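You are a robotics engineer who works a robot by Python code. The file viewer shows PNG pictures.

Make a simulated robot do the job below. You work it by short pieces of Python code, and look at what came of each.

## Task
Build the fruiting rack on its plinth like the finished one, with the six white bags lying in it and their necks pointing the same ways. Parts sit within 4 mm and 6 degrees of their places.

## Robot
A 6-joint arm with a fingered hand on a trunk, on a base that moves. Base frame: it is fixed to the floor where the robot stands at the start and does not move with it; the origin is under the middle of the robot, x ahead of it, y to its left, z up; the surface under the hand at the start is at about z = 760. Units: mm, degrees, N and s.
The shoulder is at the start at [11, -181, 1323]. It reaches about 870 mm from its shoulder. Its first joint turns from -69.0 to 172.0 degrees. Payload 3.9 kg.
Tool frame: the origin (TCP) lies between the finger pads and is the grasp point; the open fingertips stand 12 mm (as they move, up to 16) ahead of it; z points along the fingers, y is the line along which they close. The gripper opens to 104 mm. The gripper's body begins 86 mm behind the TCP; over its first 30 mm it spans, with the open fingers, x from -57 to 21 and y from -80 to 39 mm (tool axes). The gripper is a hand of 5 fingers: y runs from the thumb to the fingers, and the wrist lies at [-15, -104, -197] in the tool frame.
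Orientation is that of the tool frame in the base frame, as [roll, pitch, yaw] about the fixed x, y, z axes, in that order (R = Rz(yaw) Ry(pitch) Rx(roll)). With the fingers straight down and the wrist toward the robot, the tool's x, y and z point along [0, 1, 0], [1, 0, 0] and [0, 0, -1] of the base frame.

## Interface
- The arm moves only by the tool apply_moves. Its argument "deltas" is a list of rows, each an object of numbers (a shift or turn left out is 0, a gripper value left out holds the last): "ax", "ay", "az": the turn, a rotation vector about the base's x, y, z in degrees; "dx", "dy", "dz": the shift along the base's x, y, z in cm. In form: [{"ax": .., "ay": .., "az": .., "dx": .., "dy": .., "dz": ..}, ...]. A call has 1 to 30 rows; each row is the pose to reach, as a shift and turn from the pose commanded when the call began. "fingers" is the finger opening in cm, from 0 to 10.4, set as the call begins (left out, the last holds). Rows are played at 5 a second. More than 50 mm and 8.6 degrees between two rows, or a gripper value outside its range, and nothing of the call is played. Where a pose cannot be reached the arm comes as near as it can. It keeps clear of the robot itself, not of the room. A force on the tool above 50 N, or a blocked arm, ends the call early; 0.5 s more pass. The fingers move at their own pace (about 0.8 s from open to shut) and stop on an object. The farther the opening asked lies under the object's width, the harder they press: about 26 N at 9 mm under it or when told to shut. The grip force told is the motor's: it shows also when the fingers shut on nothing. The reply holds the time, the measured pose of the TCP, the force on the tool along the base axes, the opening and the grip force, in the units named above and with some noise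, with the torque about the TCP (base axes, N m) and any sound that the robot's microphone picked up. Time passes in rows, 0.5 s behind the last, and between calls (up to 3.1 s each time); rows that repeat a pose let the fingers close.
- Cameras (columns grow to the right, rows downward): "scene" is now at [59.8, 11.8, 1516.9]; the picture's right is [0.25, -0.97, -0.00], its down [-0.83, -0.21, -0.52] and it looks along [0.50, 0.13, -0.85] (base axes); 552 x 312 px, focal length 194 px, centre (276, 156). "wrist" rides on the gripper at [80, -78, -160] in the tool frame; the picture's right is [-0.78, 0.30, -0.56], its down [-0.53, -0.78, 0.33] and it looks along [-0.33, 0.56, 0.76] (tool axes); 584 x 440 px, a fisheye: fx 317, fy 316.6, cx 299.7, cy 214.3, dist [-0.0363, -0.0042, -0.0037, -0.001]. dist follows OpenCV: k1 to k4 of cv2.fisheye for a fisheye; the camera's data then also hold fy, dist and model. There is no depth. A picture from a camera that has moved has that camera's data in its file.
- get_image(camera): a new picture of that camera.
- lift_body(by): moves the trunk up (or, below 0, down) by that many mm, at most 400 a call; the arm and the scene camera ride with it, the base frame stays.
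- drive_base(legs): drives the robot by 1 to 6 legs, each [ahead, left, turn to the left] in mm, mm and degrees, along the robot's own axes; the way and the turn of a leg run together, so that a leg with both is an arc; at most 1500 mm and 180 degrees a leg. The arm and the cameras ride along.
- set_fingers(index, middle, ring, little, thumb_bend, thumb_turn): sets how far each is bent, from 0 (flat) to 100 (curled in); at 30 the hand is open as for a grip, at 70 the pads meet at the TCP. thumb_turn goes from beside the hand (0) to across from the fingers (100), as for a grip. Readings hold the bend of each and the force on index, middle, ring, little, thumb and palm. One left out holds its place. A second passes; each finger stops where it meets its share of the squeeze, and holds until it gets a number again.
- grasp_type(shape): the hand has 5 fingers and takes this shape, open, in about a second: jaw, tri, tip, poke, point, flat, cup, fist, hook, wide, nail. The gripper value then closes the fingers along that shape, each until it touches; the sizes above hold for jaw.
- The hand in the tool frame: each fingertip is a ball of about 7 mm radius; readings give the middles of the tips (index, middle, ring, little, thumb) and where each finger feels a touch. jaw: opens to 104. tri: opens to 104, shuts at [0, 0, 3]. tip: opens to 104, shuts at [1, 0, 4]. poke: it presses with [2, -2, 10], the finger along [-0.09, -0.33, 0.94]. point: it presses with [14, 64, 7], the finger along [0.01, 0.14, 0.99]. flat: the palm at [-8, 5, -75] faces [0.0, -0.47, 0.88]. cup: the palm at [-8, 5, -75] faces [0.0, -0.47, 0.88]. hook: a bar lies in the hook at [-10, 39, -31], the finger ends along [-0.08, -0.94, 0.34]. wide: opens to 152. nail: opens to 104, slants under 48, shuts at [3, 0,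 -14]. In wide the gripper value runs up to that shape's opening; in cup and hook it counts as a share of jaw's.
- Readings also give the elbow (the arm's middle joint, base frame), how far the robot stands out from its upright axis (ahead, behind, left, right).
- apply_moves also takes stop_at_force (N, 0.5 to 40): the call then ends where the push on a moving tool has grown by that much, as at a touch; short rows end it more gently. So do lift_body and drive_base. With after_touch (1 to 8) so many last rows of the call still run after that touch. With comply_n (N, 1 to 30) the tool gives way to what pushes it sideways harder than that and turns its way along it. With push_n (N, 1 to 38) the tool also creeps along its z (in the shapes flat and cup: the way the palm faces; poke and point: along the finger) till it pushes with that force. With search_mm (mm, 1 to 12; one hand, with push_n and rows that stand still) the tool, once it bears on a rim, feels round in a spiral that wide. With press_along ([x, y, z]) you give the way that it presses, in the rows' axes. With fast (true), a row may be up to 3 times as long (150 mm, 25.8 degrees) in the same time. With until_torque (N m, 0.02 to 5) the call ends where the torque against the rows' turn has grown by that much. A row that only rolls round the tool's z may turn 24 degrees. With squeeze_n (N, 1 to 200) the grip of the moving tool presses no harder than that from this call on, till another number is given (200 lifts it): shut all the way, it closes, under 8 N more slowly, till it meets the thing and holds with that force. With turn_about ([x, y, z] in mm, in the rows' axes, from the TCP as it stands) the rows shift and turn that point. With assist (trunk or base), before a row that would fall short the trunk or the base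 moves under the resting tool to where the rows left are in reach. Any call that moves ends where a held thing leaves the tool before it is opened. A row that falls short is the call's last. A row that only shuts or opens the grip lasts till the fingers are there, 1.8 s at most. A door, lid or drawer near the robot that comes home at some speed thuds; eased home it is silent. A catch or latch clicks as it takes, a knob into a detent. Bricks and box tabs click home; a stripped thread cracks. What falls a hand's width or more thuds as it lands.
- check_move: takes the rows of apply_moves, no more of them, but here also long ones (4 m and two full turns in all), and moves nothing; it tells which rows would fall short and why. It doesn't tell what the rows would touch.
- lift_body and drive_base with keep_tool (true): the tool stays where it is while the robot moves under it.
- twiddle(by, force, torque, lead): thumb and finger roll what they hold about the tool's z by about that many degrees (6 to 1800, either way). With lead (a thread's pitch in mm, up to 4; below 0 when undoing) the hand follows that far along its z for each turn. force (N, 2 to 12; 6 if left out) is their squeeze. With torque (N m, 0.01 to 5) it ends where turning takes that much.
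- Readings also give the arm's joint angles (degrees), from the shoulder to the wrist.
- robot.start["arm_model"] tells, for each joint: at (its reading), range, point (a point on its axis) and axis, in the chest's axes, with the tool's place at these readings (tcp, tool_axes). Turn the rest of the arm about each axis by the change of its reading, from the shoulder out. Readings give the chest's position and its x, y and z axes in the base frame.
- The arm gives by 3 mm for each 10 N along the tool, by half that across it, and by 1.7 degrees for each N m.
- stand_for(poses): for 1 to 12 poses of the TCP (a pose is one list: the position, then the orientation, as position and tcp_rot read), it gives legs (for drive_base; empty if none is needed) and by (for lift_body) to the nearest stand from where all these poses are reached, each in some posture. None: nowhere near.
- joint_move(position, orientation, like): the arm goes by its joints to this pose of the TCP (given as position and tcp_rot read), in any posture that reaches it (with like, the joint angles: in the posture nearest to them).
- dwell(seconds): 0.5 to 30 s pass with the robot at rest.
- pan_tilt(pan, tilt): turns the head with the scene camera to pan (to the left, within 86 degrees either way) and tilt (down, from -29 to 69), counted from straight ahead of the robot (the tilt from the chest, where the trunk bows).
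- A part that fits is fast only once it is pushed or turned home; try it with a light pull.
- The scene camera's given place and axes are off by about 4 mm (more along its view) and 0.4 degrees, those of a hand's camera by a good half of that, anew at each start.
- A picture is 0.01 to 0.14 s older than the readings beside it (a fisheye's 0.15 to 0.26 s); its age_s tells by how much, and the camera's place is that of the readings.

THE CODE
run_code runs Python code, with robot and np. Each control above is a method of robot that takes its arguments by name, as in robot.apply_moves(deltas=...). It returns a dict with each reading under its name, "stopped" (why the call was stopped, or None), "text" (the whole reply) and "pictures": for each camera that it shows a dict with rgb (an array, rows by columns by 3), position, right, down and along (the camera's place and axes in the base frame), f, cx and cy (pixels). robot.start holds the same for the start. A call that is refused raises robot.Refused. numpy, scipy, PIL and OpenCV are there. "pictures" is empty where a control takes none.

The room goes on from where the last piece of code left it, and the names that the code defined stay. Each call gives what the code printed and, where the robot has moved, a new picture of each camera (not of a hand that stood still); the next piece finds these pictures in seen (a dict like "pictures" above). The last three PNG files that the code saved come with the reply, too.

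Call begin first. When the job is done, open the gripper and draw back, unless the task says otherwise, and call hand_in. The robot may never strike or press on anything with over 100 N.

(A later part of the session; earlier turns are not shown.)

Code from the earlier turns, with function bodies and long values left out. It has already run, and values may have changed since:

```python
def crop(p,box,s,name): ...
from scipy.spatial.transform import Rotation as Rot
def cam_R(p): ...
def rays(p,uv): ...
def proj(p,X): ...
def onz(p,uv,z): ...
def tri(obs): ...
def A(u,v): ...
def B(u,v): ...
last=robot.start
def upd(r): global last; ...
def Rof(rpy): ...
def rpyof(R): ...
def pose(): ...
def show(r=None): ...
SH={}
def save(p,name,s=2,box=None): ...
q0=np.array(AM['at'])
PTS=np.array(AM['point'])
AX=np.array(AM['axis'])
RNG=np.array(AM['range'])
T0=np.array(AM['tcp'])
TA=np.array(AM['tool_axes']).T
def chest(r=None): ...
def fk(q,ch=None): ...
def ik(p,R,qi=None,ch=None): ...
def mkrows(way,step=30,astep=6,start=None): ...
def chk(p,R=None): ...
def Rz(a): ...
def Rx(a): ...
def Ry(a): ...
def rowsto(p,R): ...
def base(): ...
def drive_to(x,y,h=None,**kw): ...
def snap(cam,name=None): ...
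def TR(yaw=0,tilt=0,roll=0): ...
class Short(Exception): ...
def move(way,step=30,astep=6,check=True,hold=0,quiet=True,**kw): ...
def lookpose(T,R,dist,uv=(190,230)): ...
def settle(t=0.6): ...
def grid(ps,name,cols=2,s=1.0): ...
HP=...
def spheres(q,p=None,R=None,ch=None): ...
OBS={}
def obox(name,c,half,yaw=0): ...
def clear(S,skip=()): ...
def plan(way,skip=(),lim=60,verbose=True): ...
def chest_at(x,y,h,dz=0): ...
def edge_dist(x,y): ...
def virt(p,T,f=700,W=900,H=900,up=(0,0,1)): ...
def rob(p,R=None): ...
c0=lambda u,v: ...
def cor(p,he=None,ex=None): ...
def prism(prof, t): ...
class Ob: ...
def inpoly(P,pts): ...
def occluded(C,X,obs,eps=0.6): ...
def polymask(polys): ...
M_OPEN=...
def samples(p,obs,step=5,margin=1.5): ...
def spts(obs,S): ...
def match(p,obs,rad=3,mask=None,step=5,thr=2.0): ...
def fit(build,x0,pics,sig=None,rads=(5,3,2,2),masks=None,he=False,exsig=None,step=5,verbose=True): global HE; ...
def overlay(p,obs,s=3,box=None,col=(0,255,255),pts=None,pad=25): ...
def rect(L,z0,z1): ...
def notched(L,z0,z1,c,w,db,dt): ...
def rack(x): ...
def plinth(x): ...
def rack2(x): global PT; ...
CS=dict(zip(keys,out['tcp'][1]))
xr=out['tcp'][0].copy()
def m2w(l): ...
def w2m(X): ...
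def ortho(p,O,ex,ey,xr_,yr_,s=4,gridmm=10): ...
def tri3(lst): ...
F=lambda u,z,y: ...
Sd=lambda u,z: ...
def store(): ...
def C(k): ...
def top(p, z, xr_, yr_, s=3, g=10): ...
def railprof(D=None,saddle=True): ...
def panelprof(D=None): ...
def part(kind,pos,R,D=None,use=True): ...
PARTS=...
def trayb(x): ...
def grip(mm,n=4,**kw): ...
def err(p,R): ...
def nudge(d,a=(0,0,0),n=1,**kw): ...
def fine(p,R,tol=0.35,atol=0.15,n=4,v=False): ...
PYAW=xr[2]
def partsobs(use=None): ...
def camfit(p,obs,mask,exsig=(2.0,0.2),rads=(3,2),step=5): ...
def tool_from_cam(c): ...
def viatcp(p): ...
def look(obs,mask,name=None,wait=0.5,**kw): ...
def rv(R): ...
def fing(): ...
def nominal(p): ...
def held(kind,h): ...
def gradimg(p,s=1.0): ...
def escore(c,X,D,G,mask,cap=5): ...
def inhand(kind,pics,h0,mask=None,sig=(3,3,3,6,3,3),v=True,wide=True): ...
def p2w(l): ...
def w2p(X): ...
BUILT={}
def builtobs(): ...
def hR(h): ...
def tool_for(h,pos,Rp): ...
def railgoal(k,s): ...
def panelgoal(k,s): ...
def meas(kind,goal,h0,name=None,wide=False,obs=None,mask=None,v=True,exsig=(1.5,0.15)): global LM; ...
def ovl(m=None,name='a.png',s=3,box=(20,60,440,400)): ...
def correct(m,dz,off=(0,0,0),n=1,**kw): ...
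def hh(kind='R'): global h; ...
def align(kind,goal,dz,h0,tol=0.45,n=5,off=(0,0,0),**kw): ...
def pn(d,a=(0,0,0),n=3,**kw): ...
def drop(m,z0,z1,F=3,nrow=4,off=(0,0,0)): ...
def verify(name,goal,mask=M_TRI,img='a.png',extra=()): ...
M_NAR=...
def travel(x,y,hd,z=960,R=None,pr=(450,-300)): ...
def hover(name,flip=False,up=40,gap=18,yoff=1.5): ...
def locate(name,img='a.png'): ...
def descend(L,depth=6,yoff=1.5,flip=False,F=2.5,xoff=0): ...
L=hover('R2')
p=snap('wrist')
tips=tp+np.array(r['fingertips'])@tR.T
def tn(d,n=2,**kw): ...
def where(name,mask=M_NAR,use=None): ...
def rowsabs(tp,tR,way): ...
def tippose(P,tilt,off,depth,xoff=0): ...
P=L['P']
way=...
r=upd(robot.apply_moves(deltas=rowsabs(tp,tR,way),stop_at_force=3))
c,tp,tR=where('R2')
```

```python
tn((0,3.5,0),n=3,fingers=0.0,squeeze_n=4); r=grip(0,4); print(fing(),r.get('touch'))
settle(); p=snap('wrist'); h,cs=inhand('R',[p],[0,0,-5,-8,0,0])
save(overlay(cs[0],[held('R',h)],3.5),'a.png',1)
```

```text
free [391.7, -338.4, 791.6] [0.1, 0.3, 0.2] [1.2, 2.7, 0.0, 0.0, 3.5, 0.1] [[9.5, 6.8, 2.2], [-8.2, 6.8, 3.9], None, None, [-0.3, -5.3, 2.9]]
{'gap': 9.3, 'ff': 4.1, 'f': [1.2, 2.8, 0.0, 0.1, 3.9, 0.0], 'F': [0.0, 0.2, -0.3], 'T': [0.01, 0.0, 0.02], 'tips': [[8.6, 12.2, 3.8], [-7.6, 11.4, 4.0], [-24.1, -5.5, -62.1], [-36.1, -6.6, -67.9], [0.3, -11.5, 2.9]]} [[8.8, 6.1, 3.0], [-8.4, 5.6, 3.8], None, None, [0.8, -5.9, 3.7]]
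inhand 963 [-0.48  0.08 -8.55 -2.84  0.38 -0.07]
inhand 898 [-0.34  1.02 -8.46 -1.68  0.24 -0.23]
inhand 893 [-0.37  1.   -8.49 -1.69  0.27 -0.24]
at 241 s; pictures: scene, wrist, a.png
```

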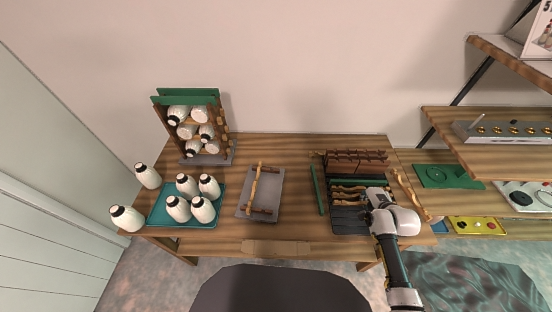

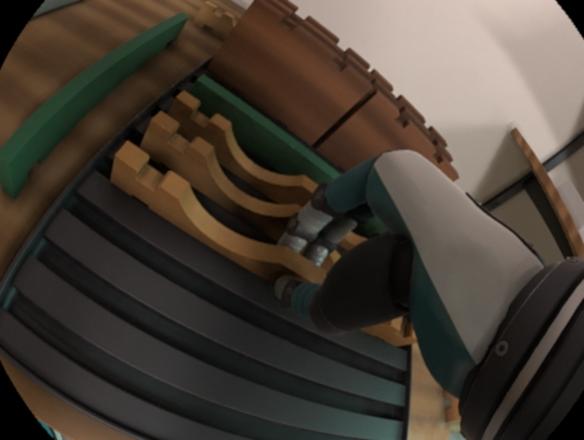

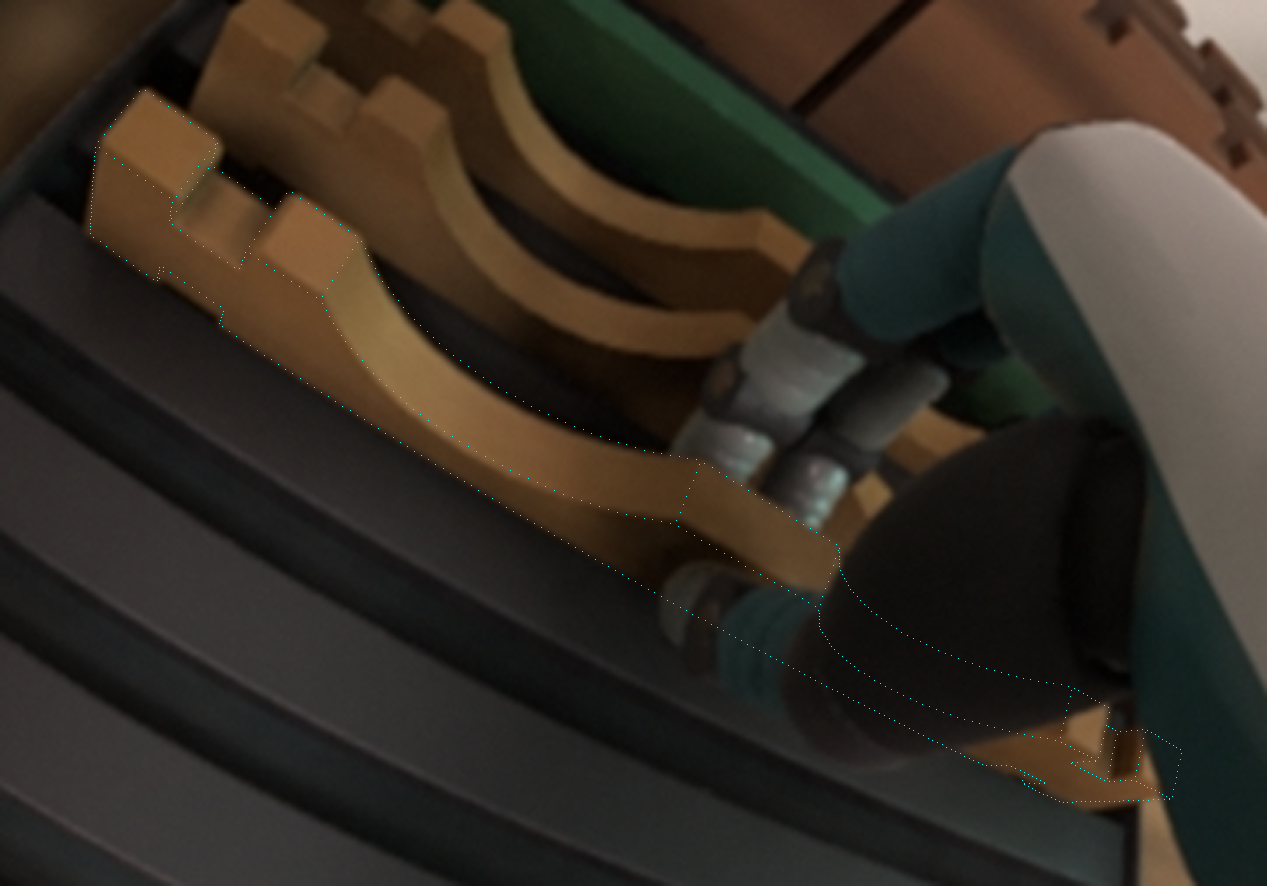

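```python
def lift(kind,h0,up=100,img='a.png'):
    r=nudge((-2,0,16),n=4,stop_at_force=6); print(r['stopped'],fing()['F'])
    assert not r['stopped']
    nudge((0,0,up-16),n=5); settle(); p=snap('wrist'); h,cs=inhand(kind,[p],h0); print(fing())
    if img: save(overlay(cs[0],[held(kind,h)],3),img,1)
    return h
h=lift('R',h); del PARTS['R2']
travel(-100,100,35,z=950)
goal=railgoal(0,-1)
move(tool_for(h,goal[0]+[0,0,100],goal[1])); move(tool_for(h,goal[0]+[0,0,40],goal[1]))
m=meas('R',goal,h,wide=True); correct(m,22); m=align('R',goal,21,m['h'],tol=0.7,n=3); ovl(name='b.png')
```

```text
None [-1.1, -0.3, -1.1]
inhand 983 [-0.87  1.11 -8.33  4.11  1.54  1.5 ]
inhand 983 [-0.87  1.1  -8.33  4.11  1.54  1.5 ]
inhand 983 [-0.87  1.1  -8.33  4.1   1.54  1.5 ]
{'gap': 9.0, 'ff': 4.4, 'f': [1.7, 2.4, 0.0, 0.0, 4.0, 0.1], 'F': [0.5, 1.3, -0.4], 'T': [-0.02, 0.03, 0.02], 'tips': [[8.6, 12.2, 3.8], [-7.6, 11.4, 4.0], [-24.1, -5.5, -62.1], [-36.1, -6.6, -67.9], [0.3, -11.5, 2.9]]}
h [-1.    1.86 -8.34  4.84  1.83  1.22] | err ends [-2.64 -1.43 40.55] [-2.64 -0.56 39.77] rot [-0.51  0.22  0.25] F [0.3, -0.2, -0.9] cam shift [ 0.19 -0.35 -1.35]
h [-0.94  1.88 -8.29  4.91  1.83  1.25] | err ends [ 0.03 -0.12 23.21] [ 0.02 -1.08 21.07] rot [-0.14  0.61 -0.28] F [0.5, 0.1, -0.7] cam shift [-0.95 -1.27 -0.62]
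h [-0.93  1.83 -8.36  4.87  1.82  1.26] | err ends [ 0.67 -0.82 20.33] [ 0.67 -0.11 20.93] rot [ 0.22 -0.17  0.21] F [0.2, 0.3, -0.4] cam shift [-1.58 -1.72 -0.81]
h [-0.93  1.89 -8.19  4.89  1.88  1.25] | err ends [ 0.12  1.09 19.61] [ 0.11  0.1  20.87] rot [-0.16 -0.36 -0.28] F [-0.3, 0.1, -1.3] cam shift [-0.63 -1.79 -1.13]
h [-0.96  1.84 -8.36  4.87  1.84  1.24] | err ends [-0.17 -0.75 21.93] [-0.17  0.07 20.68] rot [-0.05  0.36  0.24] F [1.0, 0.4, -0.1] cam shift [-1.05 -0.72 -2.02]
at 259 s; pictures: scene, wrist, a.png, b.png
```

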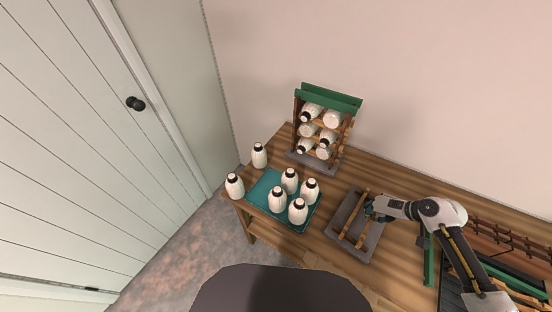

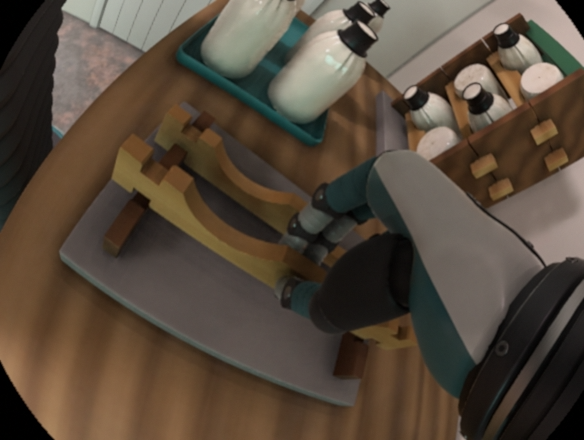

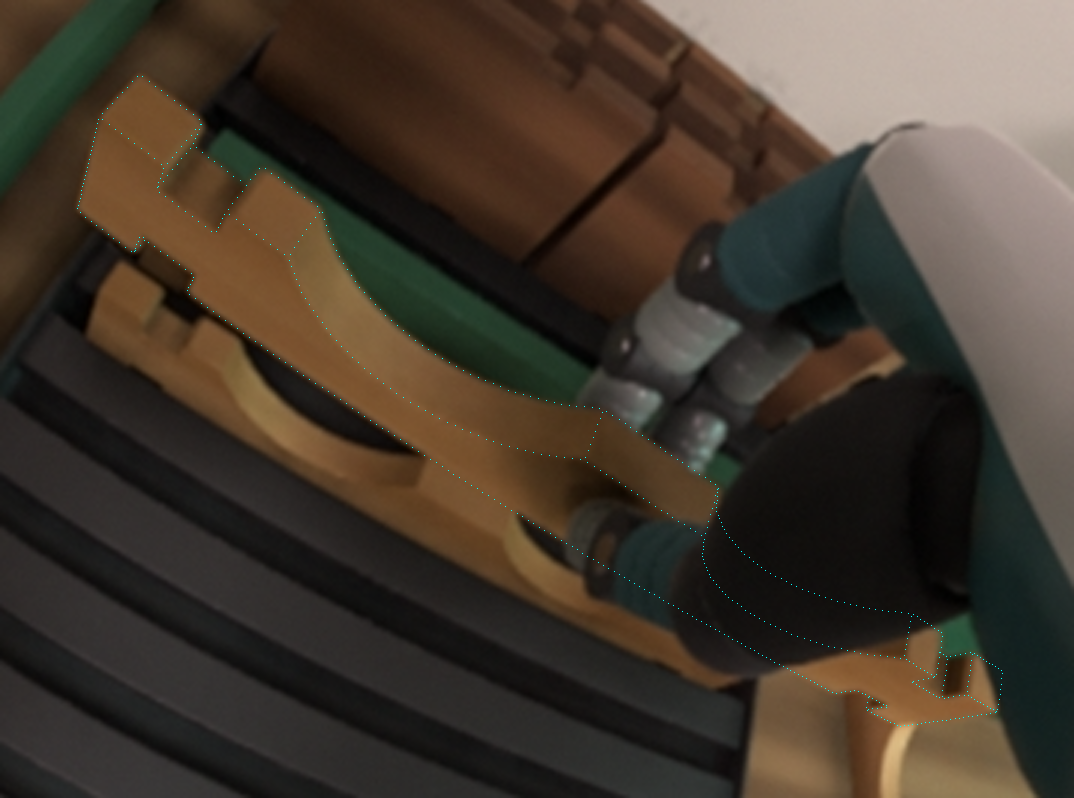

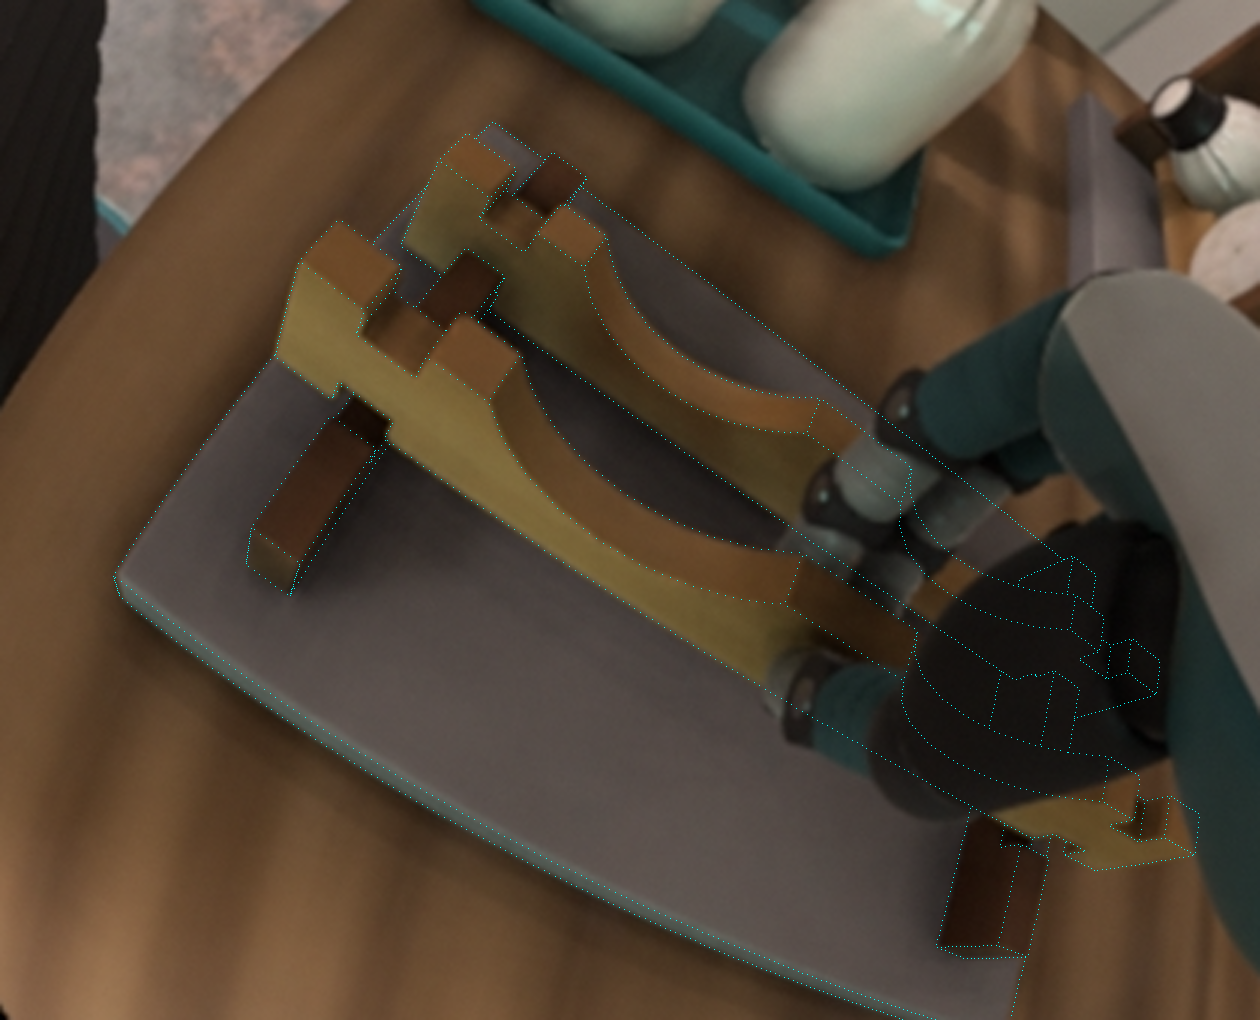

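```python
drop(m,18,11,nrow=2); m=meas('R',goal,m['h'])
drop(m,10,-2); m=meas('R',goal,m['h']); print(fing())
```

```text
drop: free []
h [-0.96  1.8  -8.49  4.87  1.81  1.24] | err ends [-0.48  0.34 11.21] [-0.48  0.2  11.21] rot [ 0.05  0.   -0.04] F [-0.7, -0.5, -0.7] cam shift [ 0.19 -0.39 -1.54]
drop: stopped in row 5: the force on the tool  []
h [-0.9   2.08 -8.63  5.04  1.54  1.27] | err ends [-0.25  1.05 -0.76] [-0.25  0.75  0.11] rot [-0.16 -0.25 -0.08] F [-1.0, -1.0, 0.9] cam shift [-0.05 -0.52 -1.54]
{'gap': 9.0, 'ff': 4.1, 'f': [2.1, 2.0, 0.0, 0.0, 4.8, 0.0], 'F': [-1.0, -1.0, 0.9], 'T': [-0.04, 0.04, 0.0], 'tips': [[8.6, 12.2, 3.8], [-9.4, 11.4, 4.4], [-24.1, -5.5, -62.1], [-36.1, -6.6, -67.9], [0.3, -11.1, 3.0]]}
at 263 s; pictures: scene, wrist
```

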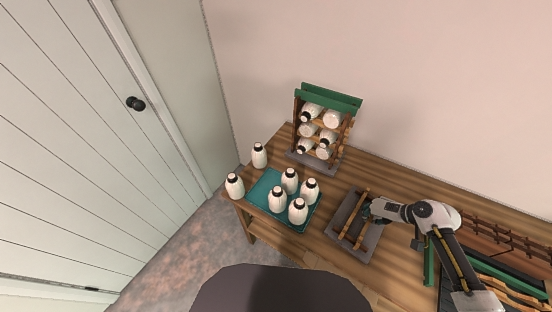

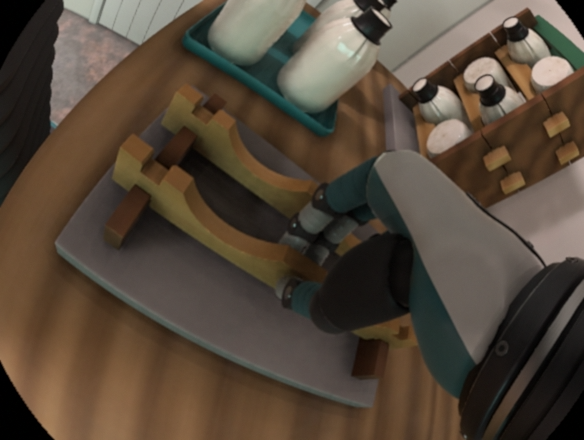

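```python
grip(19,4); print(fing()); pn((0,0,60),n=4)
BUILT['R2']=goal; verify('R2',goal,mask=M_NAR); store()
obox('built',p2w([0,0,20]),(125,66,25),PYAW)
upd(robot.grasp_type(shape='jaw'))
travel(-160,560,8,z=1040,pr=(480,-290),R=TR(0)); show()
```

```text
{'gap': 18.9, 'ff': 0.0, 'f': [0.0, 0.0, 0.0, 0.0, 0.1, 0.0], 'F': [0.8, 0.7, 0.6], 'T': [0.04, 0.02, 0.0], 'tips': [[8.9, 17.6, 4.6], [-9.2, 16.6, 4.9], [-25.2, -7.0, -55.1], [-35.6, -8.0, -61.8], [0.1, -17.4, 3.3]]}
verify R2 [-0.28  0.62 -0.08 -0.11 -0.31 -0.1 ]
Traceback (most recent call last):
  File "code57", line 6, in <module>
    travel(-160,560,8,z=1040,pr=(480,-290),R=TR(0)); show()
    ~~~~~~^^^^^^^^^^^^^^^^^^^^^^^^^^^^^^^^^^^^^^^^^
  File "code50", line 5, in travel
    if p[2]<z-5: move(([p[0],p[1],z],None))
                 ~~~~^^^^^^^^^^^^^^^^^^^^^^
  File "code7", line 25, in move
    raise Short(c['text'].split('\n')[0])
Short: would fall short: row 6 (row 6: the arm can't take that pose from this posture; short by 12.0 mm and 0.0 degrees; another posture of the arm reaches the last pose; with assist the robot looks for a place from which the rows are in reach)
at 267 s; pictures: scene, wrist, a.png
```

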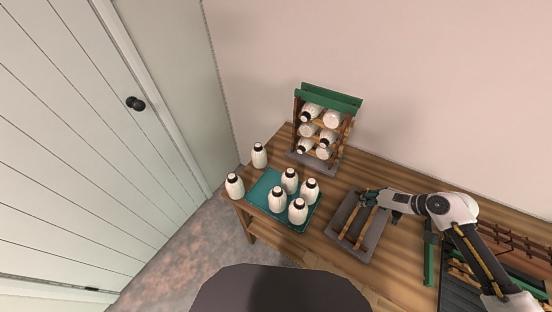

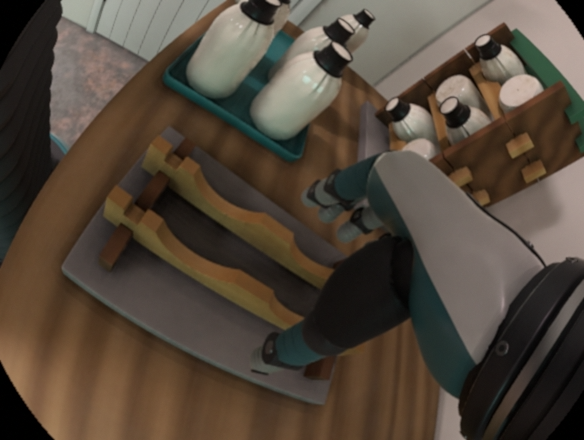

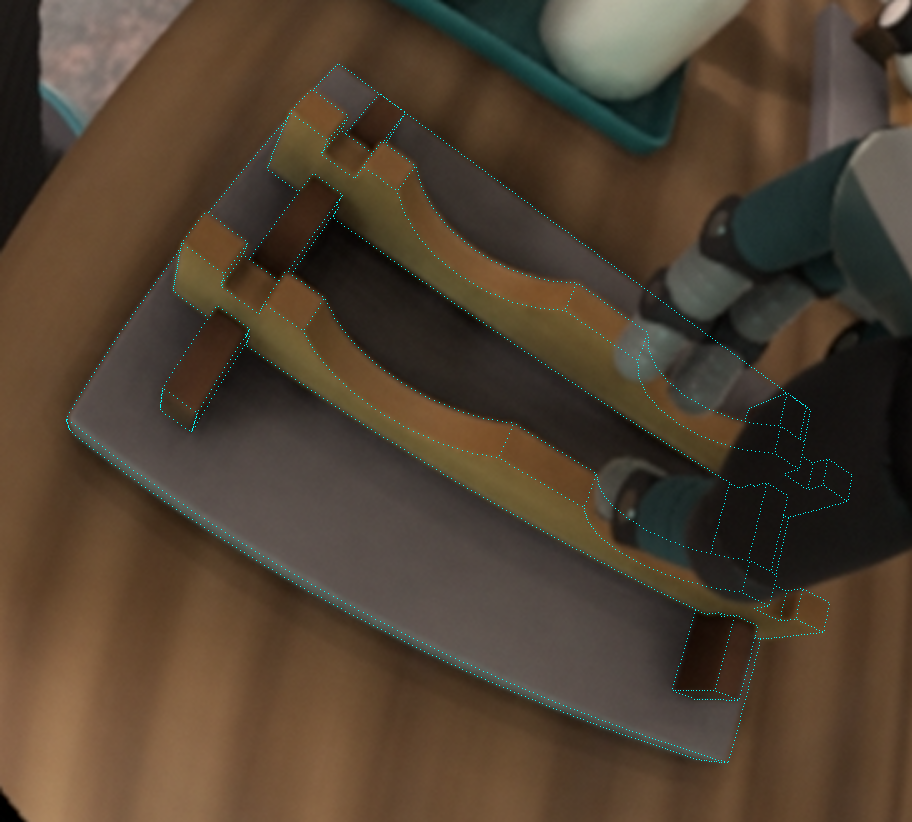

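```python
HELD=np.zeros((0,4))
def body_spheres():
    p,R=pose(); S=spheres(np.array(last['joint angles']),p,R)
    if len(HELD): S=np.vstack([S,np.c_[p+HELD[:,:3]@R.T,HELD[:,3]]])
    return S
def sweep(poses):
    b=base(); S=body_spheres(); l=(S[:,:3]-[b[0],b[1],0])@Rz(b[2]); worst={}; a=b
    for t in poses:
        t=np.array(t,float)
        for s in np.linspace(0,1,16)[1:]:
            c=a+(t-a)*s; W=np.c_[l@Rz(c[2]).T+[c[0],c[1],0],S[:,3]]
            for n,v in clear(W).items():
                if n not in worst or v[0]<worst[n][0]: worst[n]=v
        a=t
    return worst
def drive(x,y,hd,lim=25):
    b=base(); assert edge_dist(x,y)>200
    opts=[[(x,y,b[2]),(x,y,hd)],[(b[0],b[1],hd),(x,y,hd)]]
    sc=[min(v[0] for v in sweep(o).values()) for o in opts]; k=int(np.argmax(sc)); print('drive clearance',sc)
    assert sc[k]>lim, sweep(opts[k])
    if k==1 and abs(hd-b[2])>0.5:
        r=upd(robot.drive_base(legs=[[0,0,float(hd-b[2])]])); assert not r['stopped'],r['text']
        r=drive_to(x,y)
    else: r=drive_to(x,y,hd)
    settle(0.5); print('base',base())
def go(way,skip=(),lim=12,**kw):
    if isinstance(way,tuple): way=[way]
    w,em,t=plan(way,skip=skip); assert min(v[0] for v in w.values())>lim and t.startswith('every'),'no go'
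    return move(way,**kw)
go([([410,80,950],TR(70)),rob((470,-290,1030))])
drive(-170,570,8)
save(snap('wrist','b0'),'a.png',2)
```

```text
plan [ 448.  133. 1030.] q [ 16.  17.   0. 121.  16. -98.   9.] ikerr 0 {} every row is in reach
drive clearance [12, 101]
base [-169.4  567.6    7.8]
at 278 s; pictures: scene, wrist, a.png
```

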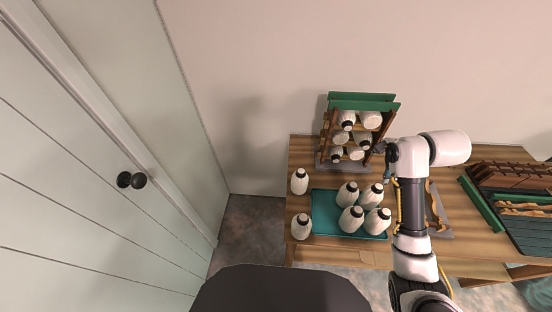

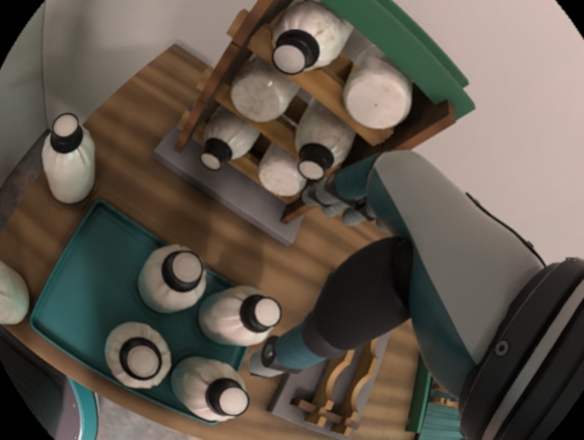

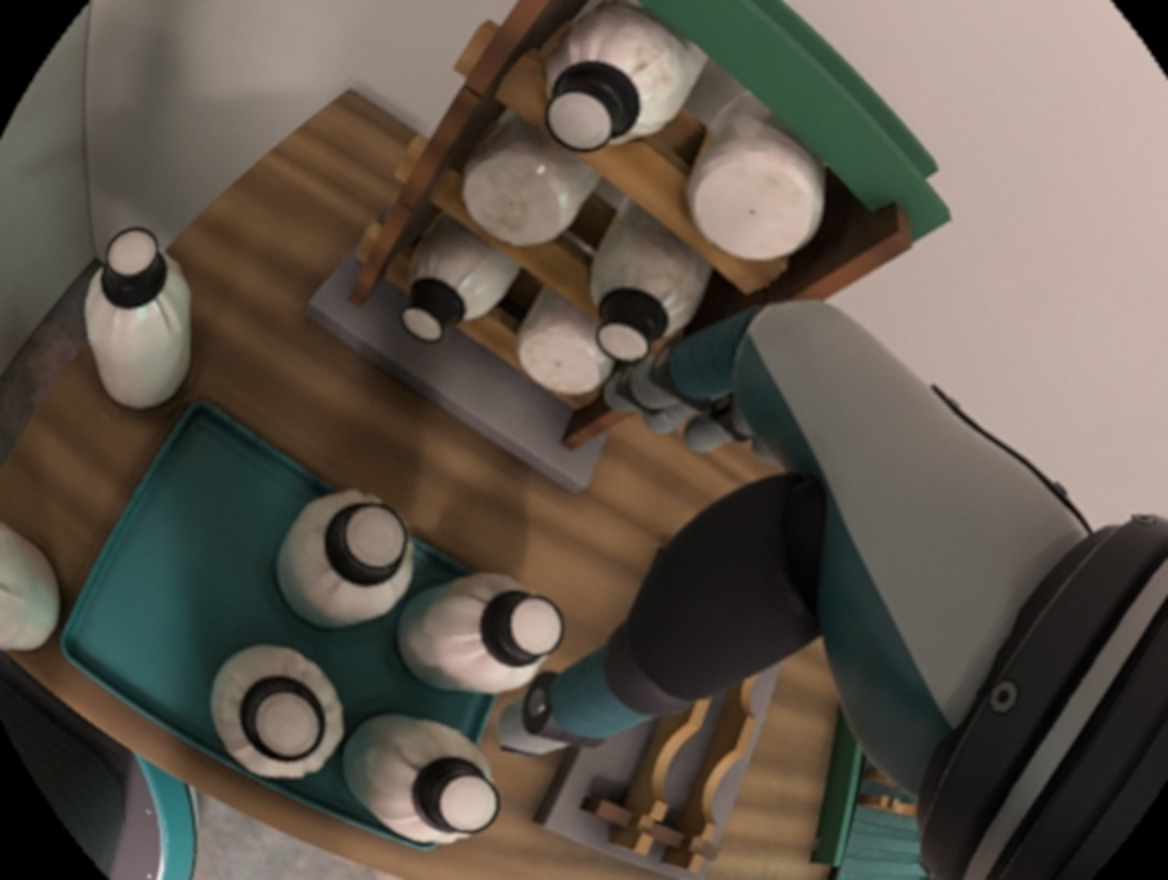

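```python
cb=camfit(viatcp(SH['b0']),rack2(xr)[3:],M_OPEN,exsig=(1,0.1),step=8); PT=17
for n,uv in dict(A=(286,724),B=(469,802),C=(376,537),D=(535,627),E=(132,251)).items(): print(n,onz(cb,h_:=(uv[0]/2-.25,uv[1]/2-.25),901)[0])
print('C',tri([(cb,(187.8,268.3)),(CS['m1'],(74/2.6-.3,737/2.6-.3)),(CS['ms0'],(47.8,107.8))]))
print('D',tri([(cb,(267.3,313.3)),(CS['m1'],(198/2.6-.3,945/2.6-.3)),(CS['ms0'],(19.3,133.8))]))
print('E',tri([(cb,(65.8,125.3)),(CS['m1'],(31/2.6-.3,424/2.6-.3)),(CS['ms0'],(105,88))]))
def sideview(c,X,s=4):
    d=np.array([X[0],X[1],0])-c['position']; d[2]=0; d/=np.linalg.norm(d); ex=np.cross(d,[0,0,1])
    return ortho(c,[X[0],X[1],763],ex,[0,0,1],(-55,55),(-20,160),s)
grid([sideview(CS['q4'],(345,302)),sideview(CS['q4'],(253,290)),sideview(CS['ms1'],(345,302))],'a.png',3)
```

```text
A [236.34 376.32 901.  ]
B [249.45 284.58 901.  ]
C [334.03 388.45 901.  ]
D [345.34 297.7  901.  ]
E [357.54 584.32 901.  ]
C (array([335.18, 388.95, 901.45]), [1.4429713054757118, 0.5641854419310689, 0.4642659723128607])
D (array([346.02, 298.46, 901.34]), [1.0416119834897402, 0.2430000111275724, 0.8220044557572066])
E (array([358.2 , 584.71, 898.76]), [0.6527966055310456, 0.4842194035430719, 0.3733638419028329])
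at 278 s; pictures: a.png
```

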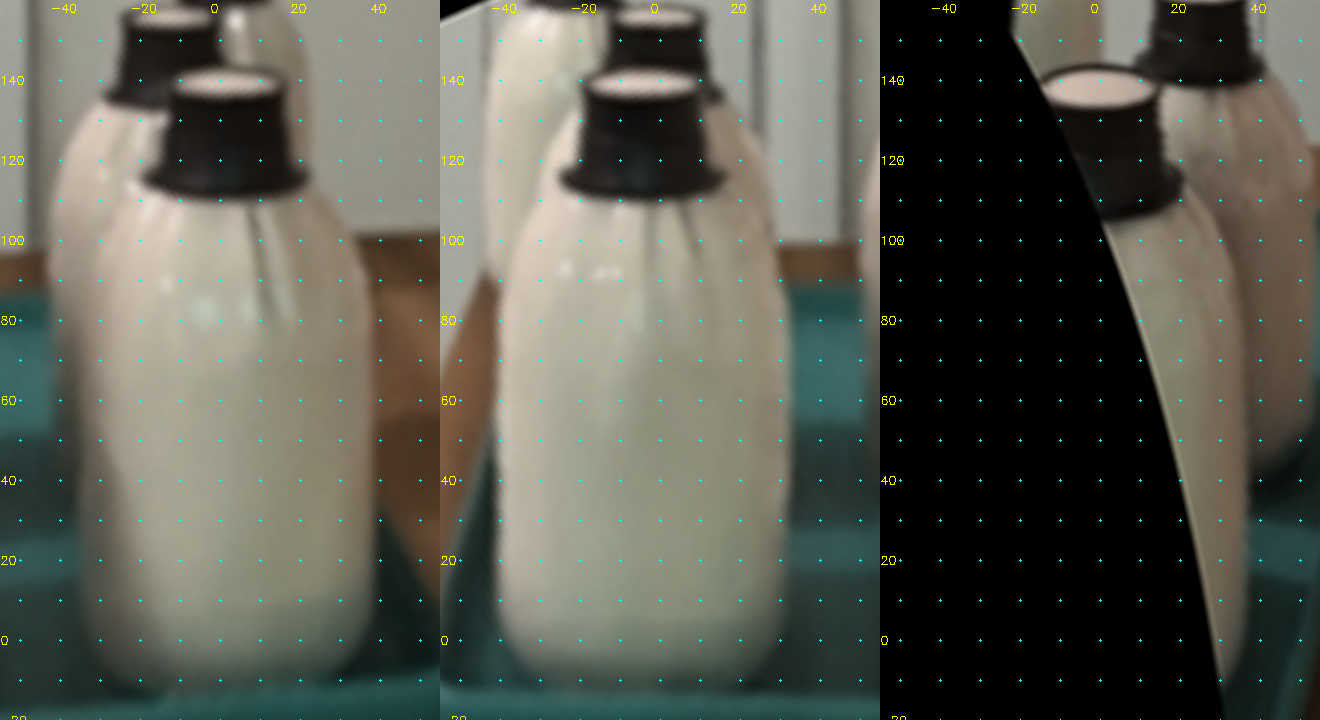

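```python
BAGS=dict(A=[236.3,376.3,763.3],B=[249.5,284.6,763.3],C=[334.6,388.7,763.3],D=[345.6,298.1,763.3],E=[358,584.5,760.8],F=[168,556,760.8])
def bagtool(heading,neck,alpha):
    # tool rotation: closing axis horizontal at this heading, neck direction (world) lies at alpha from the tool's -z toward +x
    y=Rz(heading)[:,0]; n=np.array(neck,float); a=np.radians(alpha)
    m=np.cross(n,y)       # n=(sin a,0,-cos a), m=n x y=(cos a,0,sin a)
    return np.array([n*np.sin(a)+m*np.cos(a),y,-n*np.cos(a)+m*np.sin(a)]).T
# fast fk for searches
AXn=AX/np.maximum(np.linalg.norm(AX,axis=1),1e-9)[:,None]
KS=[np.array([[0,-a[2],a[1]],[a[2],0,-a[0]],[-a[1],a[0],0]]) for a in AXn]; KS2=[k@k for k in KS]; I3=np.eye(3)
def fkj(q):
    R=I3; t=np.zeros(3); P=np.zeros((7,3)); A=np.zeros((7,3))
    for i in range(7):
        P[i]=R@PTS[i]+t; A[i]=R@AXn[i]
        if i==2: continue
        th=np.radians(q[i]-q0[i]); Ri=I3+np.sin(th)*KS[i]+(1-np.cos(th))*KS2[i]
        t=t+R@(PTS[i]-Ri@PTS[i]); R=R@Ri
    return R@T0+t,R@TA,P,A
IDX=[0,1,3,4,5,6]
def ik(p,R,qi=None,ch=None):
    cp,cR=ch or chest(); pl=cR.T@(np.array(p)-cp); Rl=cR.T@R
    q=np.array(last['joint angles'] if qi is None else qi,float); q[IDX]=np.clip(q[IDX],RNG[IDX,0],RNG[IDX,1])
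    for it in range(60):
        pp,RR,P,A=fkj(q); e=np.r_[pl-pp,Rot.from_matrix(Rl@RR.T).as_rotvec()*230]; n=np.linalg.norm(e)
        if n<0.05: break
        J=np.vstack([np.cross(A[IDX],pp-P[IDX]).T,A[IDX].T*230])
        if n>120: e=e*120/n
        dq=np.degrees(np.linalg.solve(J.T@J+np.eye(6)*(100+3*n*min(n,10)),J.T@e))
        q[IDX]=np.clip(q[IDX]+dq,RNG[IDX,0],RNG[IDX,1])
    return q,n
def margin(q):
    r=RNG.copy(); r[1,0]=-5; r[3,0]=22
    return float(np.minimum(q-r[:,0],r[:,1]-q)[IDX].min())
def stands(poses,heads=(-30,-15,0,15,30,45,60,75,90),dists=(240,300,380,460),dys=(-400,-250,-100,50,200,350,500),dz=0,top=6,qi=None):
    res=[]; c=np.mean([p for p,R in poses],0)
    for hd in heads:
        for d in dists:
            for dy in dys:
                y=c[1]+dy; x=203-(d+y*np.sin(np.radians(7.7)))/np.cos(np.radians(7.7))
                if y>740: continue
                ch=chest_at(x,y,hd,dz); q=np.array([20,25,0,85,30,-65,-10.] if qi is None else qi); Q=[]
                for p,R in poses:
                    q,e=ik(p,R,q,ch)
                    if e>1: break
                    Q.append(q)
                else: res.append((min(margin(q) for q in Q),(round(x),round(y),hd),[np.round(q[IDX]).astype(int).tolist() for q in Q]))
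    res.sort(key=lambda a:-a[0])
    for r in res[:top]: print('  %.0f'%r[0],r[1],r[2])
    return res
for hd,neck,al in ((0,1,45),(0,1,70),(180,-1,45),(180,-1,70),(0,-1,-45),(0,-1,-20)):
    R=bagtool(hd,[0,neck,0],al); print('heading',hd,'neck',neck,'alpha',al)
    stands([(p2w([0,0,63]),R),(p2w([0,0,330]),R)],top=3)
```

```text
heading 0 neck 1 alpha 45
  35 (-179, 588, 15) [[8, 32, 63, -23, -44, 16], [6, 60, 102, 11, -80, 9]]
  23 (-119, 588, 0) [[13, 18, 67, -29, -42, 2], [25, 28, 102, -7, -84, -20]]
  20 (-179, 588, 0) [[27, 15, 47, -36, -35, 5], [36, 22, 86, -13, -77, -24]]
heading 0 neck 1 alpha 70
  30 (-320, 438, 30) [[20, 37, 52, 6, -46, 15], [24, 58, 85, 26, -83, 15]]
  28 (-179, 588, 0) [[30, 23, 53, 9, -45, -16], [42, 32, 83, 16, -87, -15]]
  26 (-119, 588, 0) [[15, 27, 73, 12, -51, -9], [28, 43, 100, 27, -89, -5]]
heading 180 neck -1 alpha 45
  35 (-58, -312, 75) [[16, 33, 72, 86, -75, -137], [21, 56, 103, 102, -78, -102]]
  30 (-78, -162, 60) [[11, 32, 81, 87, -85, -142], [18, 60, 110, 112, -82, -108]]
  29 (3, -312, 75) [[9, 29, 86, 80, -72, -129], [18, 53, 115, 95, -75, -92]]
heading 180 neck -1 alpha 70
  26 (-58, -312, 90) [[7, 48, 75, 89, -79, -113], [-6, 99, 96, 138, -65, -102]]
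  22 (-138, -312, 90) [[25, 48, 46, 84, -89, -131], [19, 77, 79, 114, -93, -100]]
  20 (-159, -162, 75) [[15, 47, 64, 86, -94, -130], [15, 79, 90, 120, -95, -104]]
heading 0 neck -1 alpha -45
  41 (-98, 438, 0) [[16, 36, 64, 88, -61, -16], [14, 63, 101, 97, -61, 23]]
  36 (-219, 288, 15) [[16, 31, 67, 75, -48, 0], [18, 53, 103, 73, -61, 42]]
  34 (-280, 138, 30) [[13, 29, 71, 60, -37, 20], [16, 50, 105, 55, -59, 59]]
heading 0 neck -1 alpha -20
  28 (-239, -162, 60) [[2, 23, 69, 30, 2, 72], [-9, 53, 109, 1, -30, 131]]
  28 (-78, 288, 0) [[9, 25, 70, 102, -59, -14], [4, 50, 116, 97, -47, 37]]
  26 (-139, 288, 0) [[25, 21, 49, 99, -63, -20], [18, 37, 103, 89, -60, 35]]
at 278 s; pictures: none, as the robot has not moved
```

```python
class Bag:
    # pos: middle of the body (50 mm over the bottom); n: neck direction; C: camera place (for outlines)
    def __init__(s,pos,n,C,use=True,base=False):
        n=np.array(n,float); n/=np.linalg.norm(n); pos=np.array(pos,float); d=np.array(C)-pos; a=d-n*(d@n); D=np.linalg.norm(a); a/=D; b=np.cross(n,a)
        s.pos=pos-n*8; s.R=np.array([b,n,a]).T; s.t=70; s.use=use; th=np.linspace(0,2*np.pi,16,endpoint=False); s.prof=np.c_[np.cos(th),np.sin(th)]*33
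        E=[]; pt=lambda r,z,t:pos+n*(z-50)+r*(a*np.cos(t)+b*np.sin(t)); rad=lambda t:a*np.cos(t)+b*np.sin(t)
        for r,z,full in ((14.7,138,1),(20.3,113.5,0)):
            tt=np.linspace(-np.pi,np.pi,25) if full else np.linspace(-1.4,1.4,13)
            for t0,t1 in zip(tt[:-1],tt[1:]): E.append([pt(r,z,t0),pt(r,z,t1),n,rad((t0+t1)/2)])
        for (r0,z0,r1,z1) in ((36,12,36,72),(16.3,121,14.8,136)):
            t=np.arccos(r0/D)
            for sg in (1,-1): E.append([pt(r0,z0,sg*t),pt(r1,z1,sg*t),a,a])
        s.E=np.array(E)
def bagsobs(C,skip=(),use=True): return [Bag(np.array(v)+[0,0,50],[0,0,1],C,use) for k,v in BAGS.items() if k not in skip]
def setbagobs():
    for k in list(OBS):
        if k.startswith('bag'): del OBS[k]
    for k,v in BAGS.items():
        obox('bag'+k,np.array(v)+[0,0,52],(33,33,52),8); obox('bag'+k+'n',np.array(v)+[0,0,120],(16,16,20),8)
setbagobs()
save(overlay(cb,bagsobs(cb['position']),3,(0,90,320,440)),'a.png',1)
AL=60
def pickpose(k,hd,back=0,up=0,s=52):
    R=bagtool(hd,[0,0,1],AL); return np.array(BAGS[k])+[0,0,s+up]-R@[0,0,3.5+back],R
for hd in (-20,-37,-55):
    print(hd); stands([pickpose('B',hd,100),pickpose('B',hd),pickpose('B',hd,0,160)],top=3,heads=(0,15,30,45,60))
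```

```text
-20
  36 (-262, 605, 0) [[7, 44, 65, 113, -46, -12], [11, 31, 63, 100, -42, -12], [0, 45, 98, 83, -37, 30]]
  31 (-323, 455, 15) [[-12, 44, 90, 92, -18, 18], [0, 26, 80, 76, -23, 16], [-7, 37, 108, 43, -31, 64]]
  29 (-181, 605, 0) [[-13, 54, 77, 135, -37, -22], [-7, 38, 79, 110, -35, -12], [-24, 66, 111, 100, -13, 28]]
-37
  31 (-263, 609, 0) [[-12, 44, 89, 90, -16, 21], [0, 26, 79, 75, -21, 18], [-7, 37, 106, 41, -30, 67]]
  27 (-344, 609, 0) [[6, 35, 74, 84, -26, 17], [19, 22, 57, 81, -26, 4], [11, 28, 91, 46, -37, 52]]
  19 (-323, 459, 15) [[-19, 28, 92, -3, -7, 103], [-4, 14, 80, 13, -10, 73], [-9, 25, 110, 7, -35, 91]]
-55
  17 (-345, 616, 0) [[-3, 23, 83, 12, -14, 83], [13, 12, 60, 15, -8, 69], [8, 19, 93, 8, -36, 83]]
  12 (-123, 616, 0) [[-50, 58, 115, 119, 29, 8], [-29, 39, 102, 144, 13, -33], [-47, 86, 132, 149, 50, 2]]
  7 (-264, 616, 15) [[-45, 63, 106, 132, 35, 10], [-21, 43, 90, 145, 19, -22], [-45, 92, 118, 157, 51, 13]]
at 278 s; pictures: a.png
```

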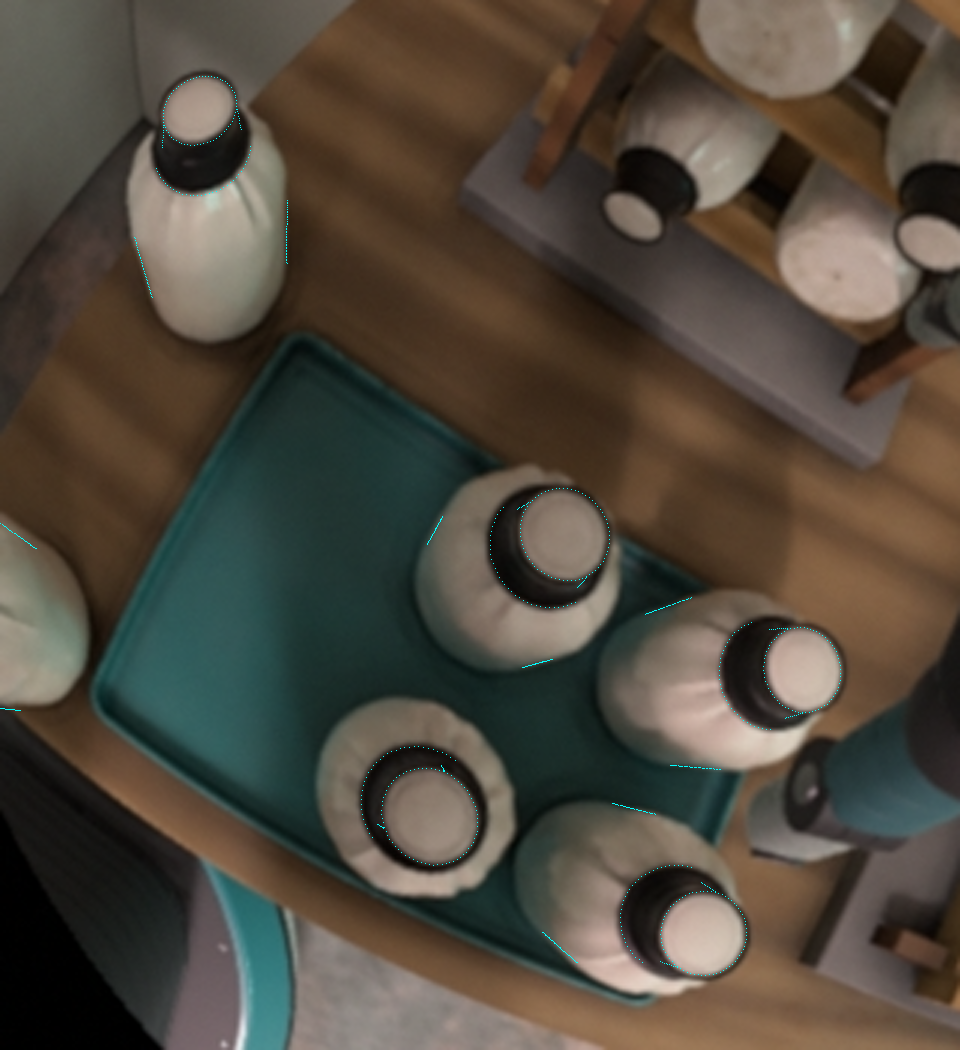

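```python
class Bag:
    def __init__(s,pos,n,C,use=True):
        n=np.array(n,float); n/=np.linalg.norm(n); pos=np.array(pos,float); d=np.array(C)-pos; a=d-n*(d@n); D=np.linalg.norm(a); a/=D; b=np.cross(n,a)
        s.pos=pos-n*8; s.R=np.array([b,n,a]).T; s.t=70; s.use=use; th=np.linspace(0,2*np.pi,16,endpoint=False); s.prof=np.c_[np.cos(th),np.sin(th)]*33
        E=[]; rad=lambda t:a*np.cos(t)+b*np.sin(t); pt=lambda r,z,t:pos+n*(z-50)+r*rad(t)
        for r,z,full in ((14.4,138,1),(20.5,113.5,0)):
            tt=np.linspace(-np.pi,np.pi,25) if full else np.linspace(-1.4,1.4,13)
            for t0,t1 in zip(tt[:-1],tt[1:]): E.append([pt(r,z,t0),pt(r,z,t1),n if full else rad((t0+t1)/2),n if full else rad((t0+t1)/2)])
        for (r0,z0,r1,z1) in ((36,12,36,72),(16.8,122,16.0,135)):
            t=np.arccos(min(1,r0/D))
            for sg in (1,-1): E.append([pt(r0,z0,sg*t),pt(r1,z1,sg*t),a,a])
        s.E=np.array(E)
upd(robot.grasp_type(shape='tri'))
drive(-255,605,0)
hd=-25
p,R=pickpose('B',hd,100)
go([([250,200,1010],TR(-5,0)),(p+[0,0,90],R),(p,R)]); settle(); show()
pb=snap('wrist'); c=C(pb); save(overlay(c,bagsobs(c['position'])+builtobs(),2.5,(0,0,584,440)),'a.png',1)
```

```text
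drive clearance [111, 108]
base [-254.6  601.4   -0.1]
plan [212. 203. 867.] q [ -1.  46.   0.  74. 114. -36.  -7.] ikerr 0 {'built': (11, 2), 'bagB': (56, 4)} every row is in reach
Traceback (most recent call last):
  File "code62", line 18, in <module>
    go([([250,200,1010],TR(-5,0)),(p+[0,0,90],R),(p,R)]); settle(); show()
    ~~^^^^^^^^^^^^^^^^^^^^^^^^^^^^^^^^^^^^^^^^^^^^^^^^^^
  File "code58", line 29, in go
    w,em,t=plan(way,skip=skip); assert min(v[0] for v in w.values())>lim and t.startswith('every'),'no go'
                                       ^^^^^^^^^^^^^^^^^^^^^^^^^^^^^^^^^^^^^^^^^^^^^^^^^^^^^^^^^^^
AssertionError: no go
at 283 s; pictures: scene, wrist
```

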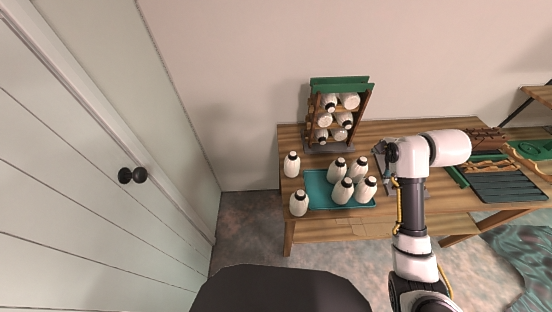

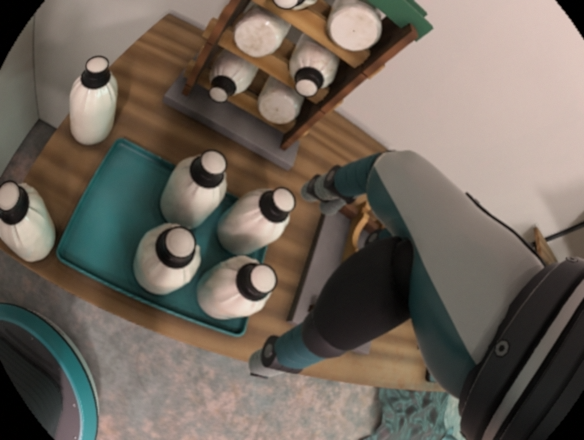

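```python
HPJ=HP.copy()
def sethand(gap=104):
    global HP
    t=7.5+gap/2; k=min(60,t+28)
    HP=np.array([[9,t,4,8],[-9,t,4,8],[-25,-7,-55,9],[-36,-8,-62,9],[0,-t,3,9],[9,k,-25,11],[-9,k,-25,11],[-40,25,-50,16],[6,38,-68,16],[-20,35,-70,18],[-43,25,-85,16],
     [0,-min(57,t+18),-28,12],[0,-45,-65,20],[-15,-10,-105,38],[-15,-45,-125,40],[-15,-75,-160,45],[80,-78,-160,28],[50,-85,-165,30],[-15,-104,-197,50]],float)
sethand(104)
go([([250,200,1010],TR(-5,0)),(p+[0,0,90],R),(p,R)]); settle(); show()
pb=snap('wrist'); c=C(pb); save(overlay(c,bagsobs(c['position'])+builtobs(),2.5,(0,0,584,440)),'a.png',1)
```

```text
plan [212. 203. 867.] q [ -1.  46.   0.  74. 114. -36.  -7.] ikerr 0 {'built': (31, 1), 'bagB': (56, 4)} every row is in reach
t 288.7 pos [213.7, 201.4, 868.1] rot [-179.8, -60.2, 64.9] F [0.1, -0.1, 0.1] T [-0.02, 0.05, -0.03] gap 98.2 ff 0.1 [0.0, 0.1, 0.0, 0.1, 0.1, 0.1] stop None
   q [-2.1, 46.2, 0.0, 76.0, 113.0, -34.5, -5.5] elbow [-224.2, 184.7, 1092.1] base [-254.6, 601.4, -0.1] trunk [-425.0, 32.0]
at 289 s; pictures: scene, wrist, a.png
```

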